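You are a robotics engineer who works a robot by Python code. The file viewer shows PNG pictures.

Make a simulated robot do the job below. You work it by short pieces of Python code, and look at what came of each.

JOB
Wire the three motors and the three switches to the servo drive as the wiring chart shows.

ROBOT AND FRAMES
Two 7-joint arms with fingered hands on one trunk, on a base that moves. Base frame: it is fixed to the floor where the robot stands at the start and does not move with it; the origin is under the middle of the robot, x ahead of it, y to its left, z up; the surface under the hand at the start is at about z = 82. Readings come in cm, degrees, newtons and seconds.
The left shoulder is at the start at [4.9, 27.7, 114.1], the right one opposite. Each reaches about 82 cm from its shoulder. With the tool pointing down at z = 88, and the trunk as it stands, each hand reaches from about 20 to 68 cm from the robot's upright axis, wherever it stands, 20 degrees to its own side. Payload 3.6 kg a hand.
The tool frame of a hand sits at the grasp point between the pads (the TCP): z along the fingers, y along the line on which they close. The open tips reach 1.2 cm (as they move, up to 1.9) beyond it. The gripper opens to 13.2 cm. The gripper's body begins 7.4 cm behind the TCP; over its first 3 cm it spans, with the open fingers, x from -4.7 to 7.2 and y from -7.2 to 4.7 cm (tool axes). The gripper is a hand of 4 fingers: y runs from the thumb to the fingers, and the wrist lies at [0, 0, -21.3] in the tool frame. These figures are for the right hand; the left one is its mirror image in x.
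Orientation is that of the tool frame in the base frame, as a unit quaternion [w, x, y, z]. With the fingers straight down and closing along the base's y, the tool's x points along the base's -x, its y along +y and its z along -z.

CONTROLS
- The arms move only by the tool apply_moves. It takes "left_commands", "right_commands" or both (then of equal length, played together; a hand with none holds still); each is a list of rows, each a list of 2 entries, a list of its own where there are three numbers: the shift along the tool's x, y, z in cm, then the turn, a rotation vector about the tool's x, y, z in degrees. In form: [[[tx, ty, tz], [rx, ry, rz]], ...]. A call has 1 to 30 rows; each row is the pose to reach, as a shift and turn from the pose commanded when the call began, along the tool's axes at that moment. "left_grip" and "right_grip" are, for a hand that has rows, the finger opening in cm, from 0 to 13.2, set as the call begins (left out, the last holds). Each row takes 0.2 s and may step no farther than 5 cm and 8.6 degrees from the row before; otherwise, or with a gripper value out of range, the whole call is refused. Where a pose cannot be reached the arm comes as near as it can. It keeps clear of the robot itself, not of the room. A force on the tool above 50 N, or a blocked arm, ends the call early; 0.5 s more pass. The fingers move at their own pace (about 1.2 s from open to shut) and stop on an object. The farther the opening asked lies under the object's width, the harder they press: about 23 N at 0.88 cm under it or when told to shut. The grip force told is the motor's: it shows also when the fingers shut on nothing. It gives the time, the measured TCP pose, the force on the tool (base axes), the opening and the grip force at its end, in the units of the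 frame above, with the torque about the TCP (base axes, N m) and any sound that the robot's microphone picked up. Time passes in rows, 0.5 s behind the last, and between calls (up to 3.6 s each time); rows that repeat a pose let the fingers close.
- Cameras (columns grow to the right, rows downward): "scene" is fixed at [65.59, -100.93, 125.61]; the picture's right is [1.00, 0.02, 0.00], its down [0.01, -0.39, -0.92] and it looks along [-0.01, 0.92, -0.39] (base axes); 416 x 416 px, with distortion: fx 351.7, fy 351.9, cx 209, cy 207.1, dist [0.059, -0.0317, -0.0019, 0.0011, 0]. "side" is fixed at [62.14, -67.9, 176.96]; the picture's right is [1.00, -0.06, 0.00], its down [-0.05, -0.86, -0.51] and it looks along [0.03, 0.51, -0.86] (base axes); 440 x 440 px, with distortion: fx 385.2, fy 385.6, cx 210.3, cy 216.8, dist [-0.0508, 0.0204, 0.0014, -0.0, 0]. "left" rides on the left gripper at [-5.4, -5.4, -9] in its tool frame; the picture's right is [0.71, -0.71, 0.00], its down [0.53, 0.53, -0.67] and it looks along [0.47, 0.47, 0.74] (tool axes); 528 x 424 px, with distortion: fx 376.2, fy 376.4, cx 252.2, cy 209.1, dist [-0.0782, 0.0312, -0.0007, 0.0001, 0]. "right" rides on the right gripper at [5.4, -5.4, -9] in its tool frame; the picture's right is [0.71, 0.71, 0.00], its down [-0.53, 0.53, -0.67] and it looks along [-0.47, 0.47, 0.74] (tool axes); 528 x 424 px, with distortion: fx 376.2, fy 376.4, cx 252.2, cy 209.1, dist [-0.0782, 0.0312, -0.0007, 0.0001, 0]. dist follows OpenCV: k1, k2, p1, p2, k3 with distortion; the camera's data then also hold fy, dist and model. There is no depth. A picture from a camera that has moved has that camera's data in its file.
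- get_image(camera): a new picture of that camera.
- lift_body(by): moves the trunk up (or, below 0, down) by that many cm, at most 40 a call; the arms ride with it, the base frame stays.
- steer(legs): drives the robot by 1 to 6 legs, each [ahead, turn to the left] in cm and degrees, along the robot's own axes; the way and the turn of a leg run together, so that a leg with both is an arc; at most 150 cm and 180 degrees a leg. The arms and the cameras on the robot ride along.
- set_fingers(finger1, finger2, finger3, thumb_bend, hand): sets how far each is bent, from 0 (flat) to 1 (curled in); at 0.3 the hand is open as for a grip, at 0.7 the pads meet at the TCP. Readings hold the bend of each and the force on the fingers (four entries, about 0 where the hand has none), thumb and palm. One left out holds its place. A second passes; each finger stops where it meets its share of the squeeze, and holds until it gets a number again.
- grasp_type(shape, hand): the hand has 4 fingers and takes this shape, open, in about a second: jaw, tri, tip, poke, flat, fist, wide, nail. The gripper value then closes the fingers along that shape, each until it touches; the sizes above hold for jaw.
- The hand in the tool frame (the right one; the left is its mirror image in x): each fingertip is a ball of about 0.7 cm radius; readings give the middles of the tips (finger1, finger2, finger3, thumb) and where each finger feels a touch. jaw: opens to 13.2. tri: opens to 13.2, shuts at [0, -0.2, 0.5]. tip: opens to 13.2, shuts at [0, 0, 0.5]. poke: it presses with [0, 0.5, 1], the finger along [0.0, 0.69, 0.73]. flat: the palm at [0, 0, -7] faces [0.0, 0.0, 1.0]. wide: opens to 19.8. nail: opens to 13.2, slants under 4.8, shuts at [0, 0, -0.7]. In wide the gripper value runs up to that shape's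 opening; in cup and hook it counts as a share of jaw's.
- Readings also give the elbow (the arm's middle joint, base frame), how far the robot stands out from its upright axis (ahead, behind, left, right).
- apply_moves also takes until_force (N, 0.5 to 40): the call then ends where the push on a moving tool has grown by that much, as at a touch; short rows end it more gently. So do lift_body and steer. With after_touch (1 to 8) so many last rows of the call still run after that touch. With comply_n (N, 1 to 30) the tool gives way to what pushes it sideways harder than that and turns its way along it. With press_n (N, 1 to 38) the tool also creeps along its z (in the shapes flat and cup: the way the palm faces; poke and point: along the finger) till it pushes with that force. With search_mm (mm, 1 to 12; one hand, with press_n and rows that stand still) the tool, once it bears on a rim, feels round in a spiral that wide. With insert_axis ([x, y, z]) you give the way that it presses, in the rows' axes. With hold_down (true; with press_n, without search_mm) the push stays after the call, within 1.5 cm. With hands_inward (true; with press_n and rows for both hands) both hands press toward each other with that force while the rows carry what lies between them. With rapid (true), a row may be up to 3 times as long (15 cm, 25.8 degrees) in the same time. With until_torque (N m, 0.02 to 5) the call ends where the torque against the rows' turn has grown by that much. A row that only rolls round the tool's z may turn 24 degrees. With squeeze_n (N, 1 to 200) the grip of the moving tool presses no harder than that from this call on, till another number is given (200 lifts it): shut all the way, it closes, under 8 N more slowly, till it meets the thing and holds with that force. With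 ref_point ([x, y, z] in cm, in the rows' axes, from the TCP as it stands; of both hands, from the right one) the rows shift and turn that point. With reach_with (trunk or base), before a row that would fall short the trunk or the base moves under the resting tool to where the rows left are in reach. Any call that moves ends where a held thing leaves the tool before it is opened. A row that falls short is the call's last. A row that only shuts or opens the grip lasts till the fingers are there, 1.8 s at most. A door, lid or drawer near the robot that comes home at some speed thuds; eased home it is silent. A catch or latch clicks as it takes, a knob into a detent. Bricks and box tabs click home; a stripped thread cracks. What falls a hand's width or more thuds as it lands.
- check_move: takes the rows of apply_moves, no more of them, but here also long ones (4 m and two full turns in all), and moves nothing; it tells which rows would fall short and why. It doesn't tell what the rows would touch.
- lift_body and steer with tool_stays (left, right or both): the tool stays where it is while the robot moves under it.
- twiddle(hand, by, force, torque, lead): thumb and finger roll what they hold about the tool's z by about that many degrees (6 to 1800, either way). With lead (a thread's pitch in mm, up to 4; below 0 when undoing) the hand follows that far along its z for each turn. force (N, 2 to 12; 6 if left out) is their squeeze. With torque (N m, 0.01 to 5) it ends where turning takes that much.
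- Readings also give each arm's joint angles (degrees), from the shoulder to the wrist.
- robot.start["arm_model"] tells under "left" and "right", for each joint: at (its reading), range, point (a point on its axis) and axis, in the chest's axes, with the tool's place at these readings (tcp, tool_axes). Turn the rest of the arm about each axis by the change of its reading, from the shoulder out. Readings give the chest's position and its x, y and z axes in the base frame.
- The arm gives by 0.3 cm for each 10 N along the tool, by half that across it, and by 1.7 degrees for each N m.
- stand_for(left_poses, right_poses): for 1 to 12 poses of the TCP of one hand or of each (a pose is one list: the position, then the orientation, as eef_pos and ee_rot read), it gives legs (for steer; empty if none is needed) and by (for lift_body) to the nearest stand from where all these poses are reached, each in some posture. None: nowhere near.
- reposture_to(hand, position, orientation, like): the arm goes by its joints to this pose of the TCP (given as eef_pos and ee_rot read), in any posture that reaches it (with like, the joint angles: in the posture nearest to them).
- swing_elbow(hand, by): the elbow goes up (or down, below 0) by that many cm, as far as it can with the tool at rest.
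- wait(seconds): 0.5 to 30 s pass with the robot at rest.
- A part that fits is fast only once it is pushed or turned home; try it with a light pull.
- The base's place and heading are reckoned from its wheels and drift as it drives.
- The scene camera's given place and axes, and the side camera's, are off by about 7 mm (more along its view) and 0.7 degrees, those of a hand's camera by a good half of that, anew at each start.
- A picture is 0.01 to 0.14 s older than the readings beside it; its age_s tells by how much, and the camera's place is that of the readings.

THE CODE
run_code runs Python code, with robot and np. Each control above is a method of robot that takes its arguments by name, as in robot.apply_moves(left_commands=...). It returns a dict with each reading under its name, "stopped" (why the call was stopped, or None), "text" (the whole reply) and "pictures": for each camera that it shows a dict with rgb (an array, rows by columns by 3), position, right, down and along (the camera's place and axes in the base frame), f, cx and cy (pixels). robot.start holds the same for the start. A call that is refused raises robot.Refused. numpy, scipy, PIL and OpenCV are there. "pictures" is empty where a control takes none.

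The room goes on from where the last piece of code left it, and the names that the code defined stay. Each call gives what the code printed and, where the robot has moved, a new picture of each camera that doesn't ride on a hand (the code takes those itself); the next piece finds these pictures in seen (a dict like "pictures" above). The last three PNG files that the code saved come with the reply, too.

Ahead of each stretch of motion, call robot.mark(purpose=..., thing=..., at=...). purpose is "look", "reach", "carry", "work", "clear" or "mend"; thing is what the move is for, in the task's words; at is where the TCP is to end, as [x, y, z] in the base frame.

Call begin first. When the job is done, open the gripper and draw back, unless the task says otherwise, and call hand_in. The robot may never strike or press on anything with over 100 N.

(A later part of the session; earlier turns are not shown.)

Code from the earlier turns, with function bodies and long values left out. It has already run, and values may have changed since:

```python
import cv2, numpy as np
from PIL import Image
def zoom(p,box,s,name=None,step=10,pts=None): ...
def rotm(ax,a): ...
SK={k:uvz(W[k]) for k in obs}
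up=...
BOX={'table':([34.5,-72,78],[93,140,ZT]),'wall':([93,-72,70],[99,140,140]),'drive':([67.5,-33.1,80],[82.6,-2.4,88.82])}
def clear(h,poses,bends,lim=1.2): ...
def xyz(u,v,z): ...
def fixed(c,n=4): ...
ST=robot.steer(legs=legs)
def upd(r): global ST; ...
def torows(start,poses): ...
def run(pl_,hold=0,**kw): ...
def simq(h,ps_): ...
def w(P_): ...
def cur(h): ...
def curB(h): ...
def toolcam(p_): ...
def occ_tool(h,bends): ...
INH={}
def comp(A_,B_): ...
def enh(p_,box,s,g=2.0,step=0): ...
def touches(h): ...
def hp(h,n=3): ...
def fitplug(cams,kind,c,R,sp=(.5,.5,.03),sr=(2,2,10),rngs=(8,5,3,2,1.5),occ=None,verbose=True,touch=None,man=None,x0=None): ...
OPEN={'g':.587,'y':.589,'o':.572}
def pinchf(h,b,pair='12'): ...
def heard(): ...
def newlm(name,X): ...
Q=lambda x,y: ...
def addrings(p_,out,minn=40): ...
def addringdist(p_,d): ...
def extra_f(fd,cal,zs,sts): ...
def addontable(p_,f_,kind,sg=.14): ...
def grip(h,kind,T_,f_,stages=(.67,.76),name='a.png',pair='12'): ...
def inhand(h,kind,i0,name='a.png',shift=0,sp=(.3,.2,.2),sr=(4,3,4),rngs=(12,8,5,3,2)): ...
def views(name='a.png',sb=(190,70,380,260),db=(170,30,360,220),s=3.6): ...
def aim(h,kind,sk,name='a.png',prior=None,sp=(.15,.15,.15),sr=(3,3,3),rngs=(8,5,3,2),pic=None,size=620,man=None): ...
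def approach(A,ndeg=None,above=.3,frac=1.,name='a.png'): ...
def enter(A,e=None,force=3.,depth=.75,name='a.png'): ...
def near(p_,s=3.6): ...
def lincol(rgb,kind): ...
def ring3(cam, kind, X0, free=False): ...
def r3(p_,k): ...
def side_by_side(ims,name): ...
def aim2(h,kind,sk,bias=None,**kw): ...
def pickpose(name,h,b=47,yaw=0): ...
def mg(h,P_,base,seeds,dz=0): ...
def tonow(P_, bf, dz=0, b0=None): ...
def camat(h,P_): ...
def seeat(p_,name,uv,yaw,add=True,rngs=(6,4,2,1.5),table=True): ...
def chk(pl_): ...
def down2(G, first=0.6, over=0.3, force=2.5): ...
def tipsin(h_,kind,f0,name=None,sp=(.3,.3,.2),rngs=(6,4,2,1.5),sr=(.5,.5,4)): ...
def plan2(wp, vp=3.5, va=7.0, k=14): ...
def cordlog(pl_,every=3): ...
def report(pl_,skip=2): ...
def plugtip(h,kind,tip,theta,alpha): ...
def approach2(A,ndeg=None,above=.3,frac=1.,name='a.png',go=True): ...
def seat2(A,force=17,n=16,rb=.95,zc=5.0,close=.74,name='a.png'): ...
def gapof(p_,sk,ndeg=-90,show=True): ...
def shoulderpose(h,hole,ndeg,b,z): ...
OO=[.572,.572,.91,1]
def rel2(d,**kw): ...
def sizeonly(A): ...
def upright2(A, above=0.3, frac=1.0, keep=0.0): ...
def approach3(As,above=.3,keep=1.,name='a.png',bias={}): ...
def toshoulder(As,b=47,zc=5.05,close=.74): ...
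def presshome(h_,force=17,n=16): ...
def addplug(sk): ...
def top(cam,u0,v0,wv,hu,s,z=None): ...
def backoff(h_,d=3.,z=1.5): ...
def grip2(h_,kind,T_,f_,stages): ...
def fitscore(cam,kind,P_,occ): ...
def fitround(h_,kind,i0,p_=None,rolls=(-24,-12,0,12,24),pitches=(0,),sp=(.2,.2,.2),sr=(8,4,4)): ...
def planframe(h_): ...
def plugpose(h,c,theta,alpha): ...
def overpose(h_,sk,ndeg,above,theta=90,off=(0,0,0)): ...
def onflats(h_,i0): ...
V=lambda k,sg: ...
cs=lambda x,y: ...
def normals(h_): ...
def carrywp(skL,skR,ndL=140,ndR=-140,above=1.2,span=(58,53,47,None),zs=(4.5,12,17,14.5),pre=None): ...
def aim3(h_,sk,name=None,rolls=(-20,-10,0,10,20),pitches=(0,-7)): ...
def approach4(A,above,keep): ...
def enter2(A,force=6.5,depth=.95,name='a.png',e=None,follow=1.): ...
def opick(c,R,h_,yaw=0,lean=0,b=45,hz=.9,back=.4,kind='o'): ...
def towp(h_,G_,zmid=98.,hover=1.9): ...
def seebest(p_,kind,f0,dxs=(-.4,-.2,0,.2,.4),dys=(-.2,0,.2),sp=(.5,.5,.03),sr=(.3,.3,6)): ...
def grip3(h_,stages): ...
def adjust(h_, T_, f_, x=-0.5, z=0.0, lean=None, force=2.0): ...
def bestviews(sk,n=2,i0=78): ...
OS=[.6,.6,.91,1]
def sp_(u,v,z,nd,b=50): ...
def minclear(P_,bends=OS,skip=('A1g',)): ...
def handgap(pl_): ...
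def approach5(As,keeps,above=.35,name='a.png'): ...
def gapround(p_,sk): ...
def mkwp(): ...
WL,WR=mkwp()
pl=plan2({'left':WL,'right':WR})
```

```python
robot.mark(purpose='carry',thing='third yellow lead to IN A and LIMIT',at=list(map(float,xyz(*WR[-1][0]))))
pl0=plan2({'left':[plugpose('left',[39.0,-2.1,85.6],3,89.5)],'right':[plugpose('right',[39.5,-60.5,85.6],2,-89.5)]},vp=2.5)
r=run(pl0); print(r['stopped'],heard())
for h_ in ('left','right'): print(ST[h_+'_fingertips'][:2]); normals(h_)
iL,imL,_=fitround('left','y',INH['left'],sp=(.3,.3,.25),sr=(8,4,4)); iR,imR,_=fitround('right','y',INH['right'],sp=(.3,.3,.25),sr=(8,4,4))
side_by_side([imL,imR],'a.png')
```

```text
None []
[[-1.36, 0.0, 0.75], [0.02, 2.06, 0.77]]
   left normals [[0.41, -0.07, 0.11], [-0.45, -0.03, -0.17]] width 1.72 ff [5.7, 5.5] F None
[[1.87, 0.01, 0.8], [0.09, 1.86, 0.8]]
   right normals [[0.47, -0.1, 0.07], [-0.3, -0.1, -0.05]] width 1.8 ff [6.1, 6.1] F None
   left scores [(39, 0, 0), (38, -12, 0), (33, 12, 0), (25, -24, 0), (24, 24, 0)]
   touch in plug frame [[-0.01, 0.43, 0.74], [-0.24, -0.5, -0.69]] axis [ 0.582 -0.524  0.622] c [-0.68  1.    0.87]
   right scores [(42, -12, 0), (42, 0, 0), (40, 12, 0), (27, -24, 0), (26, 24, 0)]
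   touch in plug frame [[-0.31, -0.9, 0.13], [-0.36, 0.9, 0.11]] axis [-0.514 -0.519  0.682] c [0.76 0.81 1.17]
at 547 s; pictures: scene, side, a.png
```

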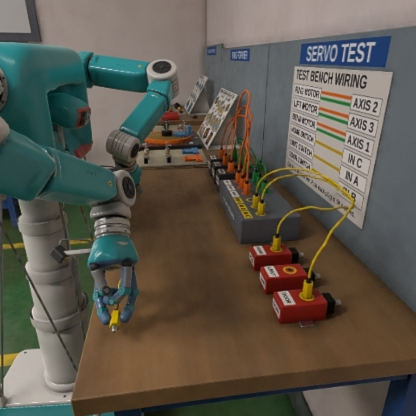

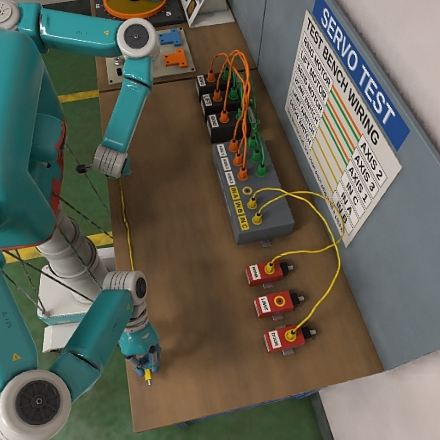

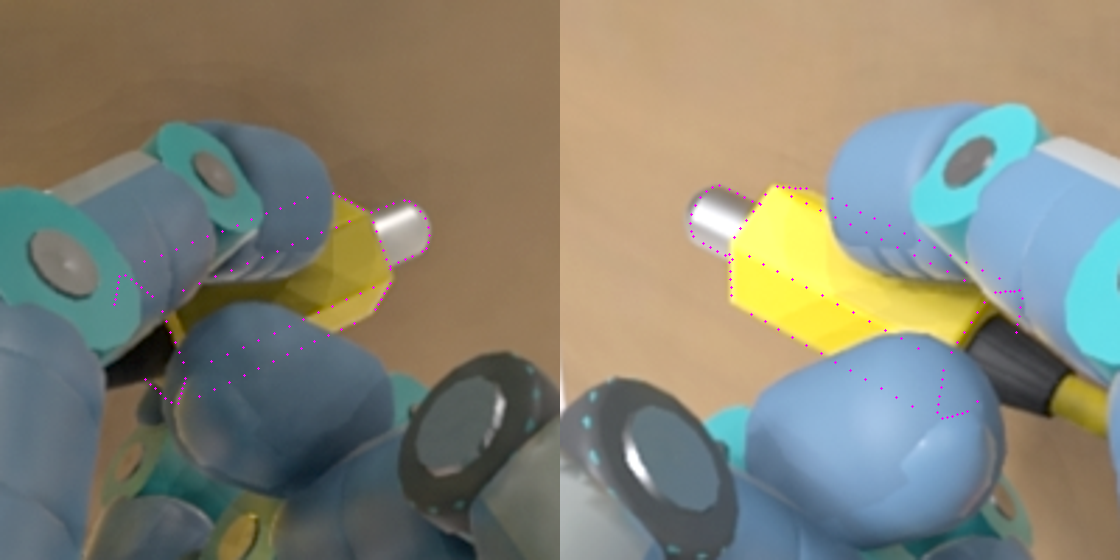

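```python
INH['left']=iL; INH['right']=iR
WL,WR=mkwp(); WL[0]=plugpose('left',[40.5,-3.1,89.5],8,94); WR[0]=plugpose('right',[41.2,-60.0,89.5],8,-93)
pl=plan2({'left':WL,'right':WR}); report(pl); cordlog(pl,5)
if chk(pl):
    robot.mark(purpose='carry',thing='third yellow lead to IN A and LIMIT',at=list(map(float,xyz(*WR[-1][0]))))
    r=run(pl,hold=1); print(r['stopped'],heard())
    for h_ in ('left','right'): print(ST[h_+'_fingertips'][:2],ST[h_+'_contact_force']); normals(h_)
    side_by_side([near(hp('left'),2.8),near(hp('right'),2.8)],'a.png')
```

```text
left rows 22 end q [ 71.  11. -77.  76.  19. -72. 133.] err 0.00 margin 25 elbow min z 110 end [ 50.  11. 110.]
   clear {('f2', 'cordA3o'): 0.59}
right rows 22 end q [ 46.  64. -57.  77. 100. -31.  16.] err 0.00 margin 13 elbow min z 112 end [ 31. -64. 112.]
   clear {}
   [39. -2. 87.] [ 40. -60.  87.] dist 53.3 angles [3. 4.] need 53.3
   [45. -6. 94.] [ 45. -60.  94.] dist 49.9 angles [33. 32.] need 50.1
   [ 52. -10.  98.] [ 53. -59.  98.] dist 46.6 angles [61. 57.] need 47.7
   [ 62. -16. 100.] [ 63. -56.  99.] dist 40.0 angles [85. 79.] need 42.7
   [ 73. -20.  94.] [ 73. -52.  91.] dist 31.5 angles [95. 85.] need 34.9
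   [ 73. -20.  93.] [ 73. -52.  90.] dist 31.4 angles [95. 85.] need 34.8
every row is in reach
None []
[[-1.36, 0.0, 0.75], [0.02, 2.06, 0.77]] [-0.9, 0.1, 0.4]
   left normals [[-0.07, 0.41, 0.05], [0.02, -0.53, -0.02]] width 1.65 ff [5.6, 5.7] F None
[[1.59, -0.01, 0.69], [-0.04, 1.65, 0.66]] [0.3, 0.6, 0.2]
   right normals [[0.71, -0.17, -0.32], [0.25, 0.55, -0.19]] width 1.49 ff [4.0, 4.3] F None
at 553 s; pictures: scene, side, a.png
```

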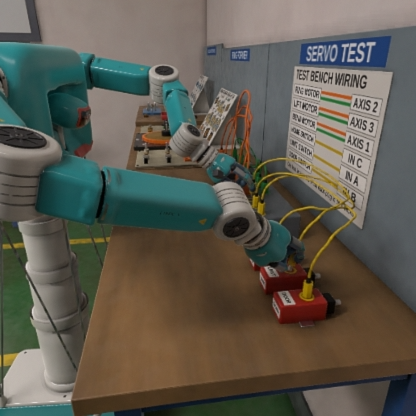

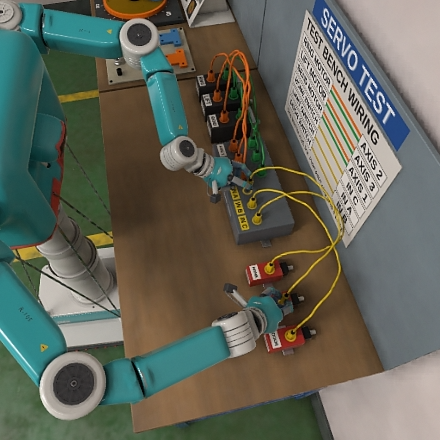

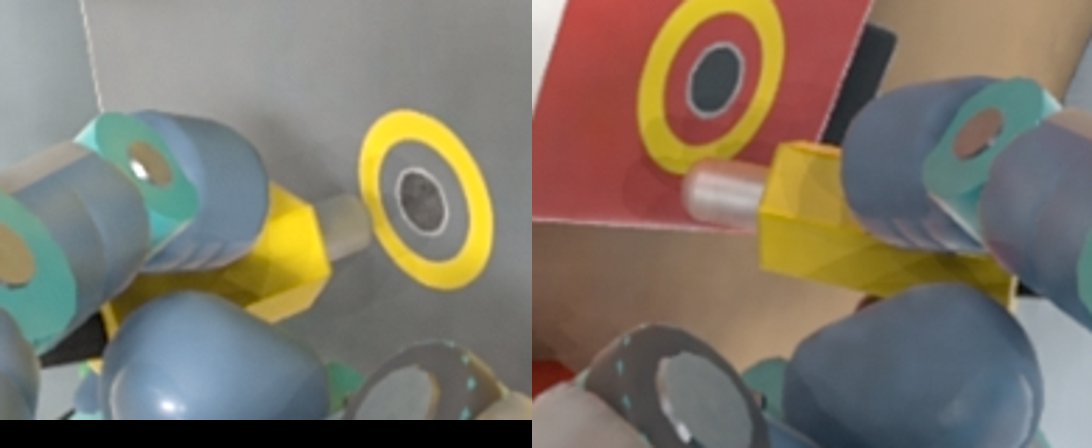

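```python
AL=aim3('left','INA',pitches=(0,-8,8)); AR=aim3('right','LIMIT',pitches=(0,-12,12,-24,24,-32,32))
side_by_side([AL['im'],AR['im']],'a.png'); print(ST['right_touch'],ST['right_bend'],ST['right_finger forces'])
views('b.png',(230,200,340,320),(220,260,330,370),4.6)
```

```text
left scores [(37, 0, 0), (37, 0, -8), (37, -10, 0), (35, -10, -8), (35, 10, 0)]
   touch in plug frame [[0.02, 0.44, 0.7], [-0.17, -0.5, -0.64]] axis [ 0.608 -0.532  0.589] c [-0.69  0.96  0.82]
  fit y d [ 0.    0.01 -0.    0.16 -0.23 -0.56] n [(47, 80)] rms 0.31
  ring INA [-0.03  0.31  0.  ] n 72 r 1.110 rms 0.006
  tip-hole [-0.01 -0.18  1.3 ] by ring size [ 0.08 -0.12  1.21] axis [-0.047  0.034 -0.998] n [-0.906 -0.421  0.029] ray [ 0.64  0.43 -0.63]
  touch in plug frame [[0.02, 0.43, 0.7], [-0.17, -0.52, -0.63]]
  ring3 [-0.11  0.25  0.08] n 88 rms 0.006
  corrected tip-hole [ 0.07 -0.12  1.22]
   right scores [(44, 0, -24), (42, 10, -24), (39, 10, -32), (30, 0, -32), (27, 20, -12)]
   touch in plug frame [[-0.25, -0.73, 0.15], [-0.39, 0.74, 0.33]] axis [-0.659 -0.667  0.347] c [0.7  0.82 1.56]
  fit y d [ 0.01  0.02 -0.04 -0.31 -0.06  0.19] n [(64, 110)] rms 0.37
  ring LIMIT [0.08 0.45 0.  ] n 71 r 1.116 rms 0.021
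  tip-hole [-0.76 -1.14  1.01] by ring size [-0.61 -1.16  0.88] axis [-0.336 -0.196 -0.921] n [-0.77  -0.507  0.388] ray [ 0.76 -0.1  -0.64]
  touch in plug frame [[-0.26, -0.75, 0.18], [-0.4, 0.72, 0.38]]
  ring3 [-0.08  0.48  0.14] n 85 rms 0.012
  corrected tip-hole [-0.43 -1.19  0.73]
[[1.33, 0.43, 1.3], [0.35, 1.54, 1.15], None, None] [0.64, 0.63, 0.92, 1.0] [4.0, 4.3, 0.0, 0.0, 0.0, 0.0]
at 553 s; pictures: a.png, b.png
```

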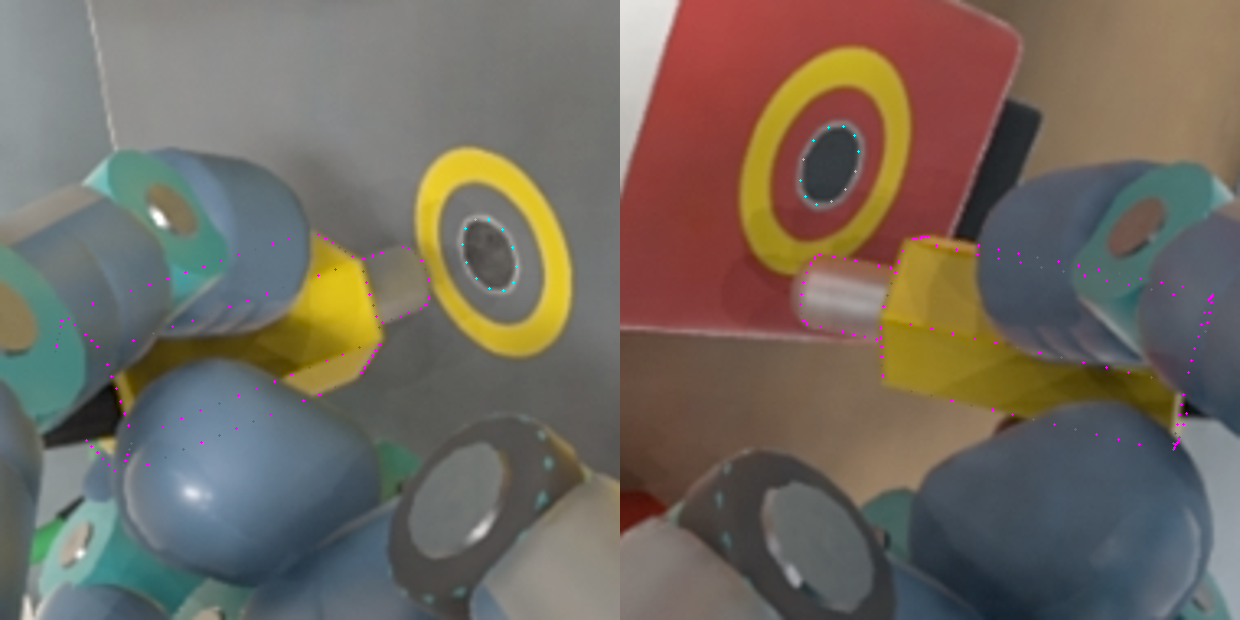

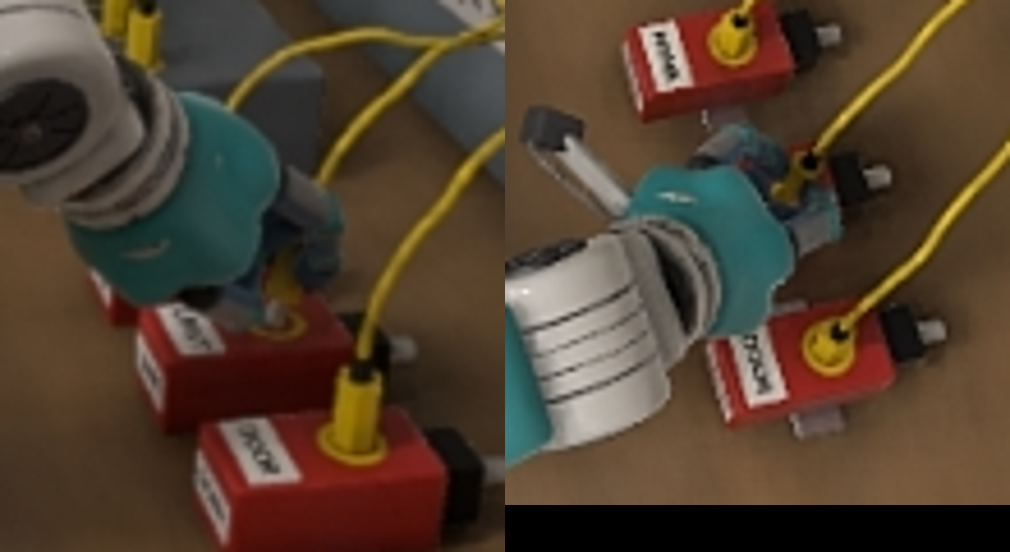

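```python
robot.mark(purpose='work',thing='plug into LIMIT switch',at=list(map(float,xyz(*(curB('right')[0]-[0,0,1.5])))))
INH['left']=AL['i']; INH['right']=AR['i']
pinchf('right',.87); print(ST['right_fingertips'][:2]); normals('right')
AR=aim3('right','LIMIT',rolls=(0,),pitches=(0,-4,4)); INH['right']=AR['i']
for keep in (3,6,9,12):
    g=upright2(AR,.35,keep=keep); print(keep,g[1][:,2].round(2),clear('right',[w(g),w(up(g,-1))],ST['right_bend'],1.5)); simq('right',[w(g)])
AR['im'].save('a.png')
```

```text
[[1.4, 0.06, 0.7], [-0.04, 1.65, 0.66]]
   right normals [[0.71, 0.02, -0.25], [0.24, 0.61, -0.21]] width 1.41 ff [9.2, 9.9] F [-0.16, -0.11, -0.06]
   right scores [(44, 0, 4), (44, 0, 0), (43, 0, -4)]
   touch in plug frame [[-0.36, -0.74, 0.03], [-0.36, 0.66, 0.24]] axis [-0.713 -0.611  0.345] c [0.62 0.82 1.5 ]
  fit y d [-0.01 -0.01  0.01 -0.24 -0.68 -0.09] n [(58, 104)] rms 0.31
  ring LIMIT [0.08 0.44 0.  ] n 72 r 1.118 rms 0.004
  tip-hole [-0.78 -1.4   1.06] by ring size [-0.6  -1.42  0.91] axis [-0.309 -0.265 -0.913] n [-0.758 -0.511  0.405] ray [ 0.76 -0.1  -0.64]
  touch in plug frame [[-0.35, -0.72, 0.02], [-0.35, 0.67, 0.24]]
  ring3 [-0.09  0.47  0.15] n 90 rms 0.006
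  corrected tip-hole [-0.44 -1.45  0.77]
3 [ 0.78  0.49 -0.38] {('f3', 'LIMIT'): 0.88, ('th', 'LIMIT'): 1.11, ('f3', 'DOOR'): 1.18}
right rows 1 end q [ 27.  52. -31.  72. 121. -28. -20.] err 0.00 margin 43 elbow min z 103 end [ 27. -62. 103.]
6 [ 0.77  0.48 -0.43] {('f3', 'LIMIT'): 1.07, ('th', 'LIMIT'): 1.36}
right rows 1 end q [ 29.  55. -36.  74. 119. -26. -15.] err 0.00 margin 45 elbow min z 105 end [ 27. -63. 105.]
9 [ 0.75  0.46 -0.48] {('f3', 'LIMIT'): 1.27}
right rows 1 end q [ 32.  58. -41.  75. 116. -25.  -9.] err 0.00 margin 48 elbow min z 107 end [ 28. -64. 107.]
12 [ 0.73  0.44 -0.52] {('f3', 'LIMIT'): 1.48}
right rows 1 end q [ 36.  60. -46.  76. 113. -25.  -3.] err 0.00 margin 51 elbow min z 108 end [ 29. -64. 108.]
at 554 s; pictures: scene, side, a.png
```

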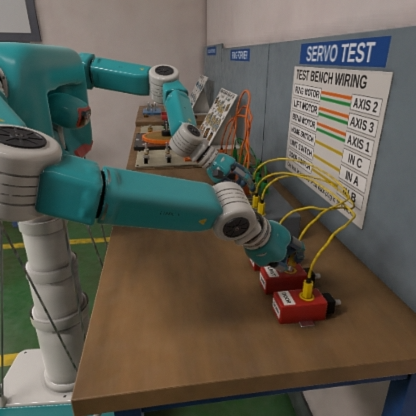

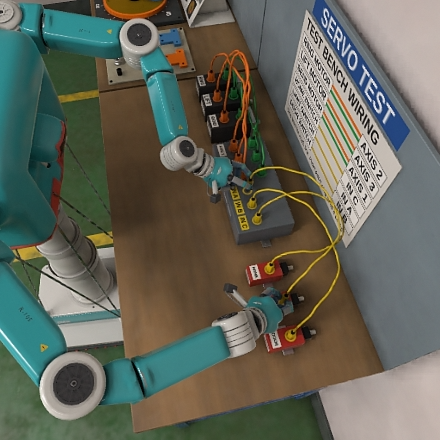

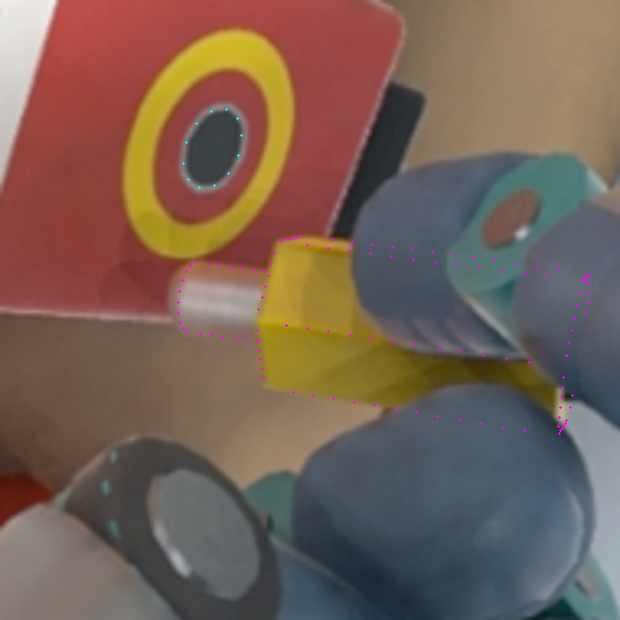

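```python
AL,AR=approach5([AL,AR],[0,6],above=.38)
```

```text
left clear {('f2', 'cordA3o'): 0.5, ('f2', 'plugA3o'): 0.72, ('f3', 'drive'): 0.89} tool z [ 0.79 -0.18 -0.58]
   right clear {} tool z [ 0.77  0.48 -0.43]
   None [[-0.2, -0.3, -0.4], [-0.4, -0.8, -0.3]]
   left scores [(39, 0, 0), (38, 0, -4)]
   touch in plug frame [[0.01, 0.33, 0.73], [-0.21, -0.54, -0.59]] axis [ 0.605 -0.544  0.582] c [-0.67  0.97  0.85]
  fit y d [ 0.    0.   -0.    0.11 -0.12  0.04] n [(52, 80)] rms 0.36
  ring INA [0.04 0.23 0.  ] n 63 r 1.110 rms 0.010
  tip-hole [-0.01 -0.02  0.45] by ring size [0.09 0.04 0.37] axis [ 0.   -0.02 -1.  ] n [-0.916 -0.402  0.007] ray [ 0.7   0.42 -0.58]
  touch in plug frame [[0.01, 0.34, 0.74], [-0.21, -0.54, -0.58]]
  ring3 [-0.05  0.18  0.07] n 77 rms 0.006
  corrected tip-hole [0.08 0.04 0.38]
   right scores [(43, 0, -4), (43, 0, 0)]
   touch in plug frame [[-0.24, -0.73, 0.12], [-0.43, 0.68, 0.29]] axis [-0.708 -0.651  0.274] c [0.62 0.81 1.52]
  fit y d [-0.   -0.    0.01 -0.35  0.15 -0.29] n [(61, 113)] rms 0.35
  ring LIMIT [0.23 0.41 0.  ] n 62 r 1.127 rms 0.007
  tip-hole [-0.63  0.15  0.66] by ring size [-0.34  0.11  0.5 ] axis [-0.148 -0.068 -0.987] n [-0.803 -0.574  0.161] ray [ 0.88 -0.11 -0.47]
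  touch in plug frame [[-0.23, -0.73, 0.11], [-0.43, 0.68, 0.29]]
  ring3 [-0.12  0.46  0.19] n 76 rms 0.010
  corrected tip-hole [-0.09  0.08  0.37]
at 556 s; pictures: scene, side, a.png
```

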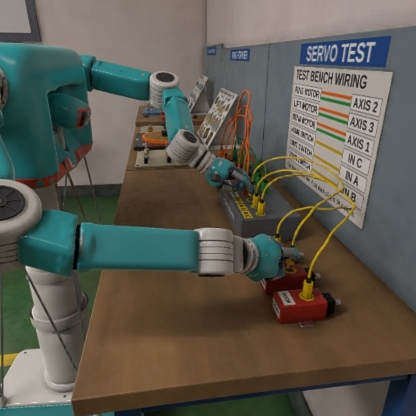

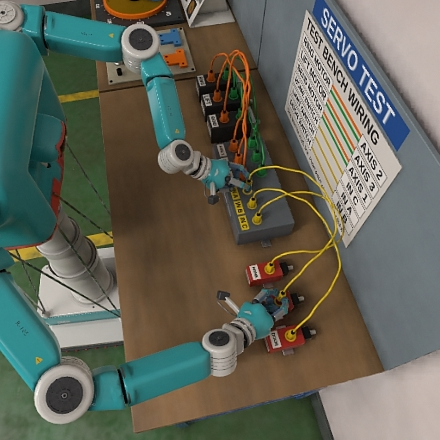

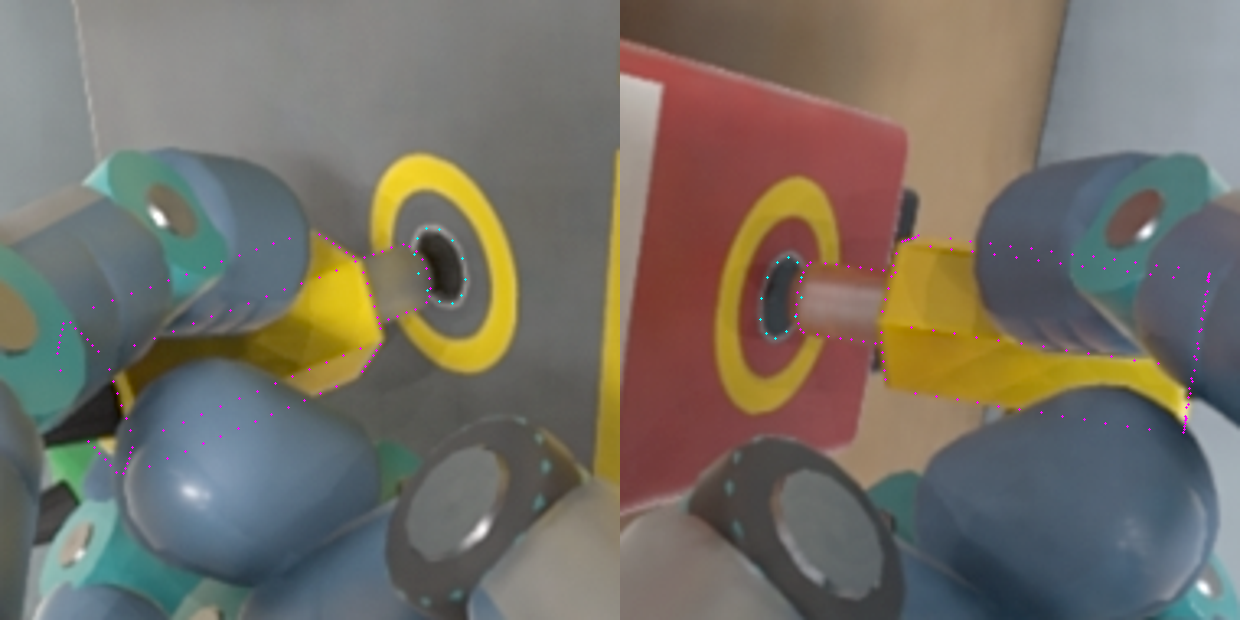

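```python
robot.mark(purpose='work',thing='plug into LIMIT switch',at=list(map(float,xyz(*(AR['T'][0]-[0,0,1.0])))))
AR=enter2(AR,force=5.5)
```

```text
stop stopped in row 15 (right hand): the force on the tool changed by as mu of 15 F [0.5, -0.4, 3.3] ff [8.0, 8.7] went -1.16 gap was 0.37 []
   right scores [(38, 0, np.float64(9.402261176842893)), (37, 0, 0), (36, 0, np.float64(4.701130588421447)), (27, 0, np.float64(-4.701130588421447))]
   touch in plug frame [[-0.29, -0.71, 0.16], [-0.28, 0.63, 0.27]] axis [-0.704 -0.567  0.428] c [0.72 0.9  1.5 ]
  fit y d [-0.   -0.01 -0.01 -0.47  0.04  0.95] n [(59, 104)] rms 0.43
  ring LIMIT [0.1  0.43 0.  ] n 58 r 1.107 rms 0.020
  tip-hole [-0.21 -0.   -0.38] by ring size [-0.13 -0.01 -0.41] axis [ 0.039 -0.049 -0.998] n [-0.808 -0.59  -0.003] ray [ 0.91 -0.1  -0.4 ]
  touch in plug frame [[-0.3, -0.69, 0.16], [-0.27, 0.64, 0.28]]
  ring3 [-0.06  0.45  0.07] n 67 rms 0.010
  corrected tip-hole [ 0.16 -0.04 -0.54]
at 560 s; pictures: scene, side, a.png
```

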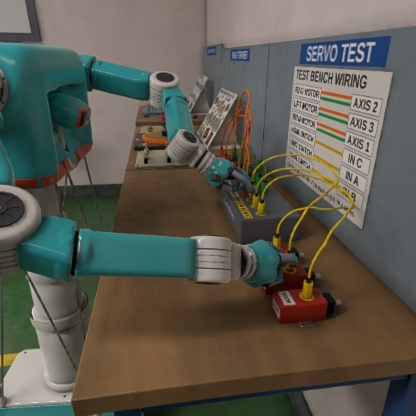

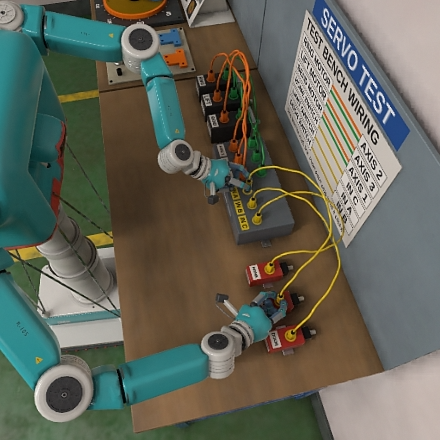

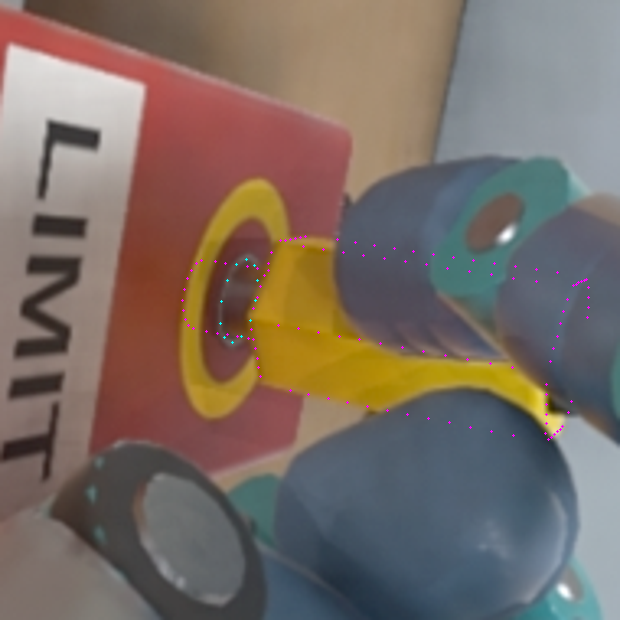

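```python
AL=aim2('left','y','INA',prior=AL['i'],sp=(.1,.1,.1),sr=(4,3,3),rngs=(3,2,1.5),name=None)
robot.mark(purpose='work',thing='plug into IN A',at=list(map(float,xyz(*(AL['T'][0]-[0,0,1.0])))))
if np.hypot(*AL['e'][:2])<.3 and .2<AL['e'][2]<.6: AL=enter2(AL,force=5.5)
```

```text
fit y d [ 0.02 -0.   -0.04 -0.11 -0.5  -0.12] n [(50, 80)] rms 0.40
  ring INA [0.04 0.24 0.  ] n 63 r 1.110 rms 0.011
  tip-hole [-0.01 -0.01  0.45] by ring size [0.08 0.05 0.37] axis [-0.008 -0.021 -1.   ] n [-0.915 -0.403  0.016] ray [ 0.7   0.42 -0.58]
  touch in plug frame [[-0.01, 0.4, 0.73], [-0.19, -0.63, -0.58]]
  ring3 [-0.05  0.18  0.08] n 77 rms 0.005
  corrected tip-hole [0.08 0.05 0.37]
  stop  of 14 F [0.6, -0.2, 4.3] ff [4.4, 4.1] went -1.21 gap was 0.37 []
   left scores [(17, 0, 0)]
   touch in plug frame [[0.0, 0.59, 0.5], [0.08, -0.67, -0.3]] axis [ 0.619 -0.508  0.599] c [-0.84  1.01  0.78]
  fit y d [-0.01  0.02 -0.    1.97  0.27  0.26] n [(29, 82)] rms 0.37
  ring INA [-0.09  0.51  0.  ] n 49 r 1.112 rms 0.010
  tip-hole [-0.03 -0.16 -0.56] by ring size [ 0.08 -0.09 -0.64] axis [ 0.041  0.01  -0.999] n [-0.959 -0.28  -0.042] ray [ 0.74  0.44 -0.51]
  touch in plug frame [[0.01, 0.59, 0.48], [0.09, -0.71, -0.27]]
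  ring3 [-0.32  0.37  0.16] n 40 rms 0.004
  corrected tip-hole [ 0.19 -0.03 -0.71]
at 563 s; pictures: scene, side, a.png
```

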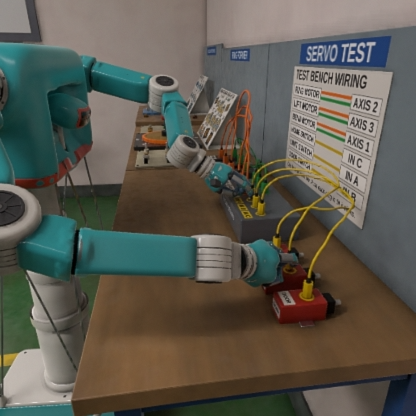

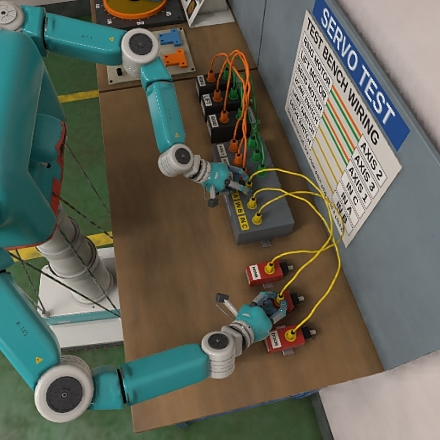

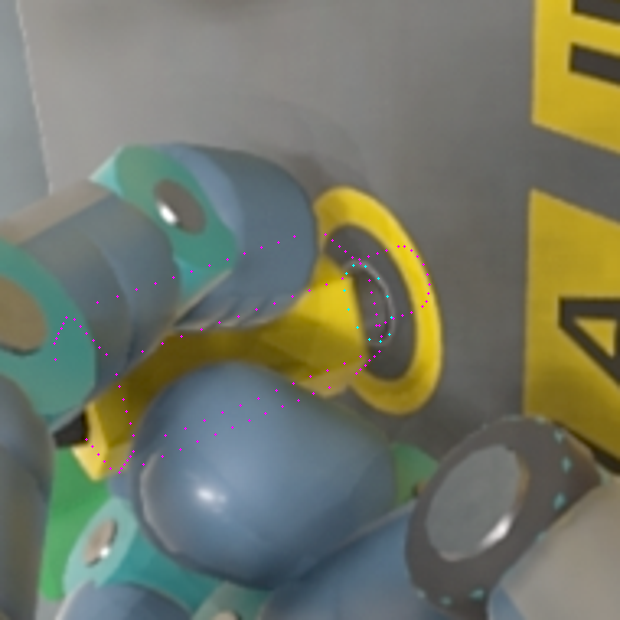

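```python
c_,R_=AL['i']; best_=[]
p_=hp('left'); t_=toolcam(p_); occ=occ_tool('left',ST['left_bend']); tc=[x for x in (touches('left') or []) if x]
for dx in (0,-.2,-.35,-.5):
    for r_ in (-24,-12,0,12,24):
        i_=fitplug([t_],'y',c_+dx*R_[:,0],R_@rotm(np.array([1.,0,0]),np.radians(r_)),sp=(.2,.2,.2),sr=(8,4,4),rngs=(6,4,2.5,1.5),occ=occ,touch=tc,verbose=False); best_.append((fitscore(t_,'y',i_,occ),i_,dx,r_))
best_.sort(key=lambda x:-x[0]); print([(round(b[0]),b[2],b[3]) for b in best_[:6]])
hole_prev=SK['INA']+[-.05,.2,.08]
AL=aim2('left','y','INA',pic=p_,prior=best_[0][1],sp=(.06,.06,.06),sr=(2,1.5,1.5),rngs=(3,2,1.5),name='a.png'); print(AL['tip']-hole_prev,ST['left_fingertips'][:2])
```

```text
[(34, -0.35, -12), (34, -0.2, -12), (34, -0.35, 0), (33, -0.2, 0), (32, -0.5, -12), (32, -0.5, 0)]
  fit y d [ 0.01  0.   -0.01  0.63 -0.18  0.07] n [(53, 86)] rms 0.43
  ring INA [-0.1   0.51  0.  ] n 49 r 1.111 rms 0.010
  tip-hole [-0.12 -0.18 -0.33] by ring size [-0.01 -0.12 -0.4 ] axis [ 0.009  0.001 -1.   ] n [-0.958 -0.285 -0.008] ray [ 0.74  0.44 -0.51]
  touch in plug frame [[0.26, 0.58, 0.49], [0.32, -0.7, -0.27]]
  ring3 [-0.32  0.37  0.16] n 40 rms 0.004
  corrected tip-hole [ 0.11 -0.05 -0.49]
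[-0.16264739  0.12507833 -0.40851028] [[-1.49, 0.02, 0.72], [0.02, 1.78, 0.84]]
at 563 s; pictures: a.png
```

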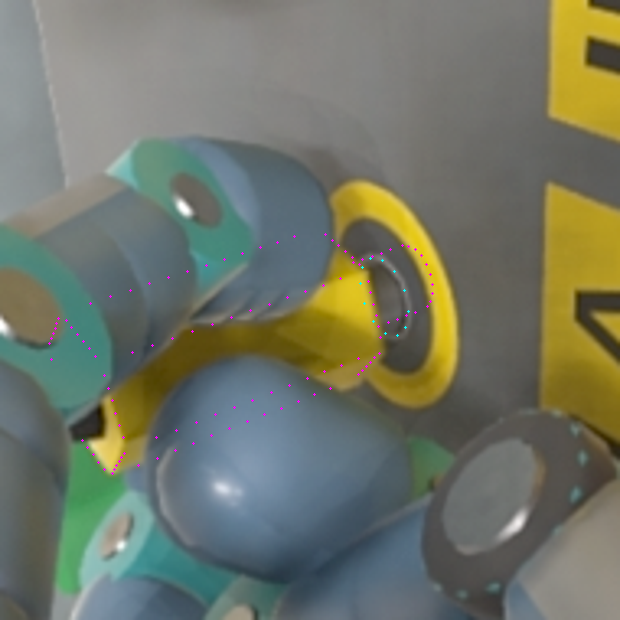

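```python
AL['hole']=SK['INA']+np.array([-.18,.29,.1]); AL['e']=np.array([0,0,-.45])
AR=aim2('right','y','LIMIT',prior=AR['i'],sp=(.06,.06,.06),sr=(2,1.5,1.5),rngs=(3,2,1.5),name=None)
AR['hole']=SK['LIMIT']+np.array([-.22,.45,.12])
robot.mark(purpose='work',thing='plugs into IN A and LIMIT',at=list(map(float,xyz(*(AL['T'][0]+[0,0,2.5])))))
pa=toshoulder([AL,AR],b=50,close=.76)
side_by_side([near(pa['left'],2.8),near(pa['right'],2.8)],'a.png')
```

```text
fit y d [ 0.01 -0.    0.01  0.3   0.4   0.26] n [(57, 103)] rms 0.40
  ring LIMIT [0.01 0.36 0.  ] n 57 r 1.104 rms 0.013
  tip-hole [-0.22 -0.   -0.38] by ring size [-0.17 -0.01 -0.4 ] axis [ 0.037 -0.048 -0.998] n [-0.812 -0.584 -0.002] ray [ 0.91 -0.1  -0.41]
  touch in plug frame [[-0.25, -0.73, 0.06], [-0.27, 0.67, 0.23]]
  ring3 [-0.15  0.38  0.07] n 67 rms 0.009
  corrected tip-hole [ 0.14 -0.04 -0.54]
   left ndeg 170 shift [0.35 0.03 2.97] turn 6.0
   right ndeg -150 shift [0.83 0.28 2.29] turn 14.8
   left closed [[-0.97, -0.06, 0.36], [-0.02, 1.06, 0.41]] [5.6, 3.7, 0.1, 0.0] [0.02, 0.21, 0.73] []
   right closed [[0.96, -0.04, 0.46], [0.01, 1.28, 0.35]] [4.8, 4.3, 0.0, 0.0] [-0.01, -0.03, 0.61] []
at 569 s; pictures: scene, side, a.png
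```

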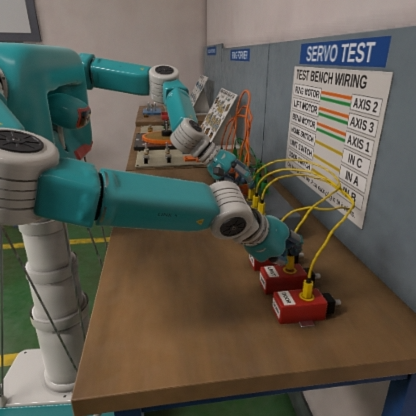

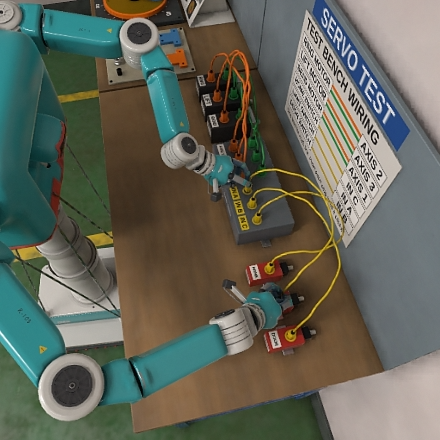

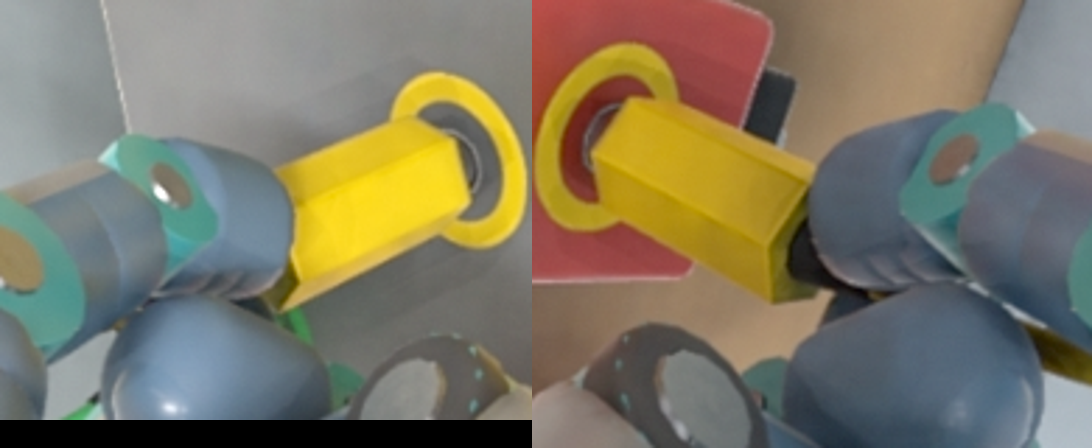

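```python
robot.mark(purpose='work',thing='press plug home in IN A',at=list(map(float,xyz(*(curB('left')[0]-[0,0,1.0])))))
p1=presshome('left',n=18)
robot.mark(purpose='work',thing='press plug home in LIMIT switch',at=list(map(float,xyz(*(curB('right')[0]-[0,0,1.0])))))
p2=presshome('right',n=18)
side_by_side([near(p1,2.8),near(p2,2.8)],'a.png')
```

```text
left stop stopped in row 14 (l F [-1.8, -0.5, 5.7] ff [7.8, 7.7, 0.1, 0.0] tips [[-1.05, -0.05, 0.38], [-0.03, 1.17, 0.38]] went -0.75 ['heard: snap']
   right stop stopped in row 18 (r F [1.6, 0.1, 4.3] ff [7.2, 5.8, 0.0, 0.0] tips [[1.11, 0.0, 0.42], [-0.03, 1.29, 0.42]] went -1.0 ['heard: snap']
at 576 s; pictures: scene, side, a.png
```

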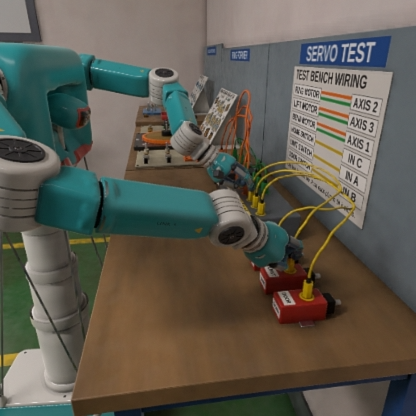

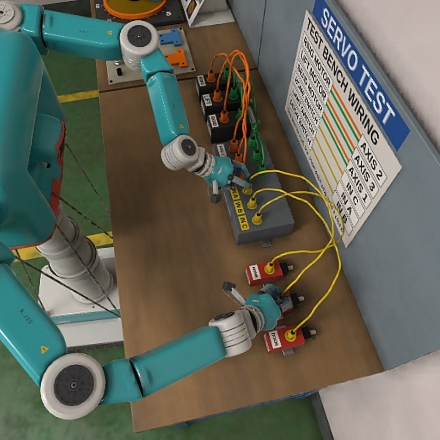

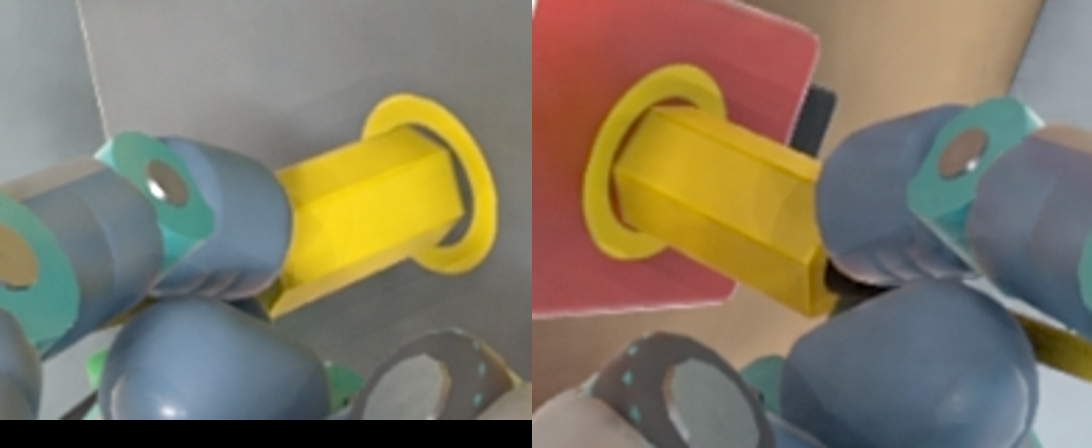

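```python
addplug('INA'); addplug('LIMIT')
def away(h_):
    b0=backoff(h_); zt=b0[1][:,2]*[1,1,0]; zt/=np.linalg.norm(zt)
    p1=b0[0]-6*zt+[0,0,3.5]; p2=b0[0]-13*zt; p2[2]=101
    return [b0,(p1,b0[1]),(p2,b0[1])]
WL=away('left'); WR=away('right'); print([x[0].round(1) for x in WL],[x[0].round(1) for x in WR])
pl=plan2({'left':WL,'right':WR},vp=3.2)
for h_ in pl: simq(h_,pl[h_]); print(clear(h_,pl[h_][1:],[.595,.595,.92,1.0],1.0),clear(h_,pl[h_][-1:],[.3,.3,.3,.3],3.0))
handgap(pl)
if chk(pl):
    robot.mark(purpose='clear',thing='plugs in IN A and LIMIT',at=list(map(float,xyz(*WR[-1][0]))))
    pinchf('left',.595); pinchf('right',.595)
    pl=plan2({'left':WL,'right':WR},vp=3.2); k=len(pl['left'])-4
    st={h_:cur(h_) for h_ in pl}
    r=upd(robot.apply_moves(**{h_+'_commands':torows(st[h_],pl[h_][:k]) for h_ in pl})); print(r['stopped'],heard(),curB('left')[0].round(1),curB('right')[0].round(1))
    okk=not r['stopped'] and not any(clear(h_,pl[h_][k-1:],[.45,.45,.45,.45],1.5) for h_ in pl); print(okk)
    if not r['stopped']:
        kw=dict(left_grip=8.,right_grip=8.) if okk else {}
        r=upd(robot.apply_moves(**{h_+'_commands':torows(pl[h_][k-1],pl[h_][k:]+[pl[h_][-1]]*2) for h_ in pl},**kw)); print(r['stopped'],heard(),ST['left_bend'],ST['right_bend'],ST['left_contact_force'],ST['right_contact_force'])
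    pL=hp('left'); pR=hp('right'); side_by_side([Image.fromarray(pL['rgb']),Image.fromarray(pR['rgb'])],'a.png')
```

```text
[array([ 69. , -19.6,  93.8]), array([ 63.1, -18.5,  97.3]), array([ 56.2, -17.3, 101. ])] [array([ 69.4, -53.1,  90.7]), array([ 64.2, -56.1,  94.2]), array([ 58.1, -59.6, 101. ])]
left rows 9 end q [  71.   13.  -71.  114.   22. -109.  138.] err 0.01 margin 6 elbow min z 111 end [ 50.  12. 111.]
{} {}
right rows 9 end q [ 10.  93. -22. 103. 121. -31.   5.] err 0.00 margin 41 elbow min z 112 end [ 16. -70. 121.]
{} {}
   hands apart (np.float64(19.0), 'cam', 'cam')
every row is in reach
None [] [ 62.3 -18.3  97.6] [ 63.6 -56.6  94.7]
True
None [] [0.46, 0.46, 0.46, 0.46] [0.46, 0.46, 0.46, 0.46] [0.5, -0.7, 0.2] [-0.3, 0.3, 0.5]
at 582 s; pictures: scene, side, a.png
```

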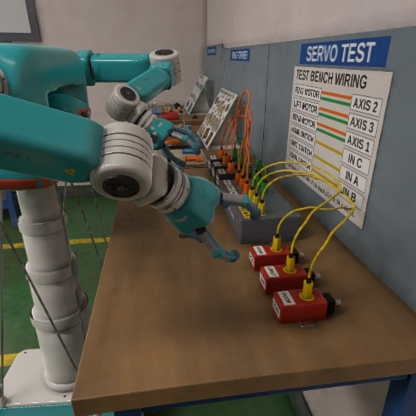

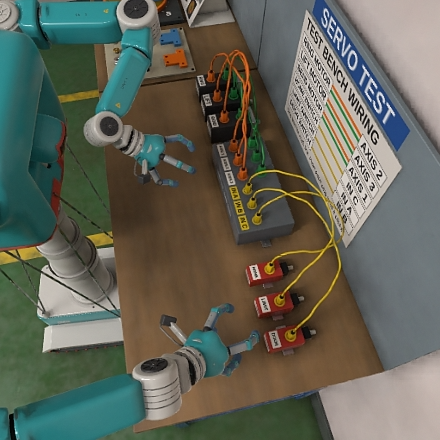

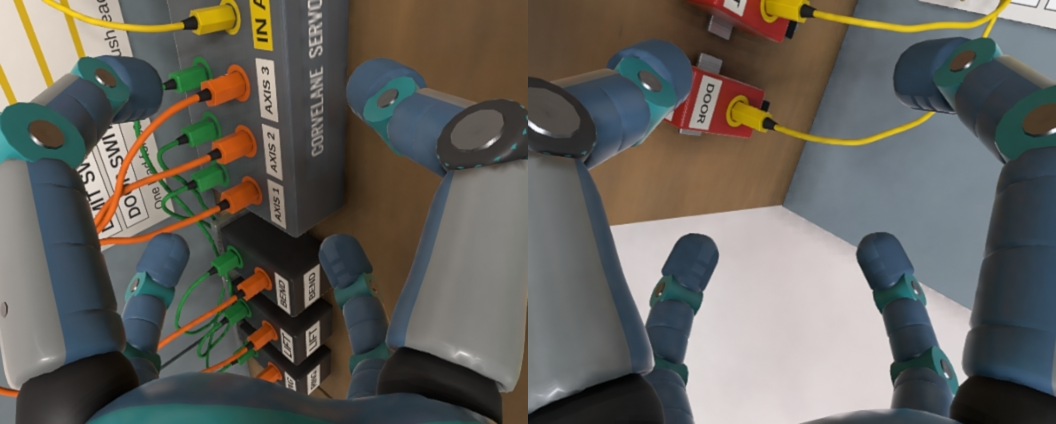

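```python
pL=hp('left',3)
enh(pL,(130,0,350,424),2.6,g=1.4).save('a.png')
views('b.png',(195,80,380,335),(180,40,365,365),3.2)
zoom(fixed('scene',4),(285,30,400,235),4.5,step=0).save('c.png')
```

```text
at 582 s; pictures: a.png, b.png, c.png
```

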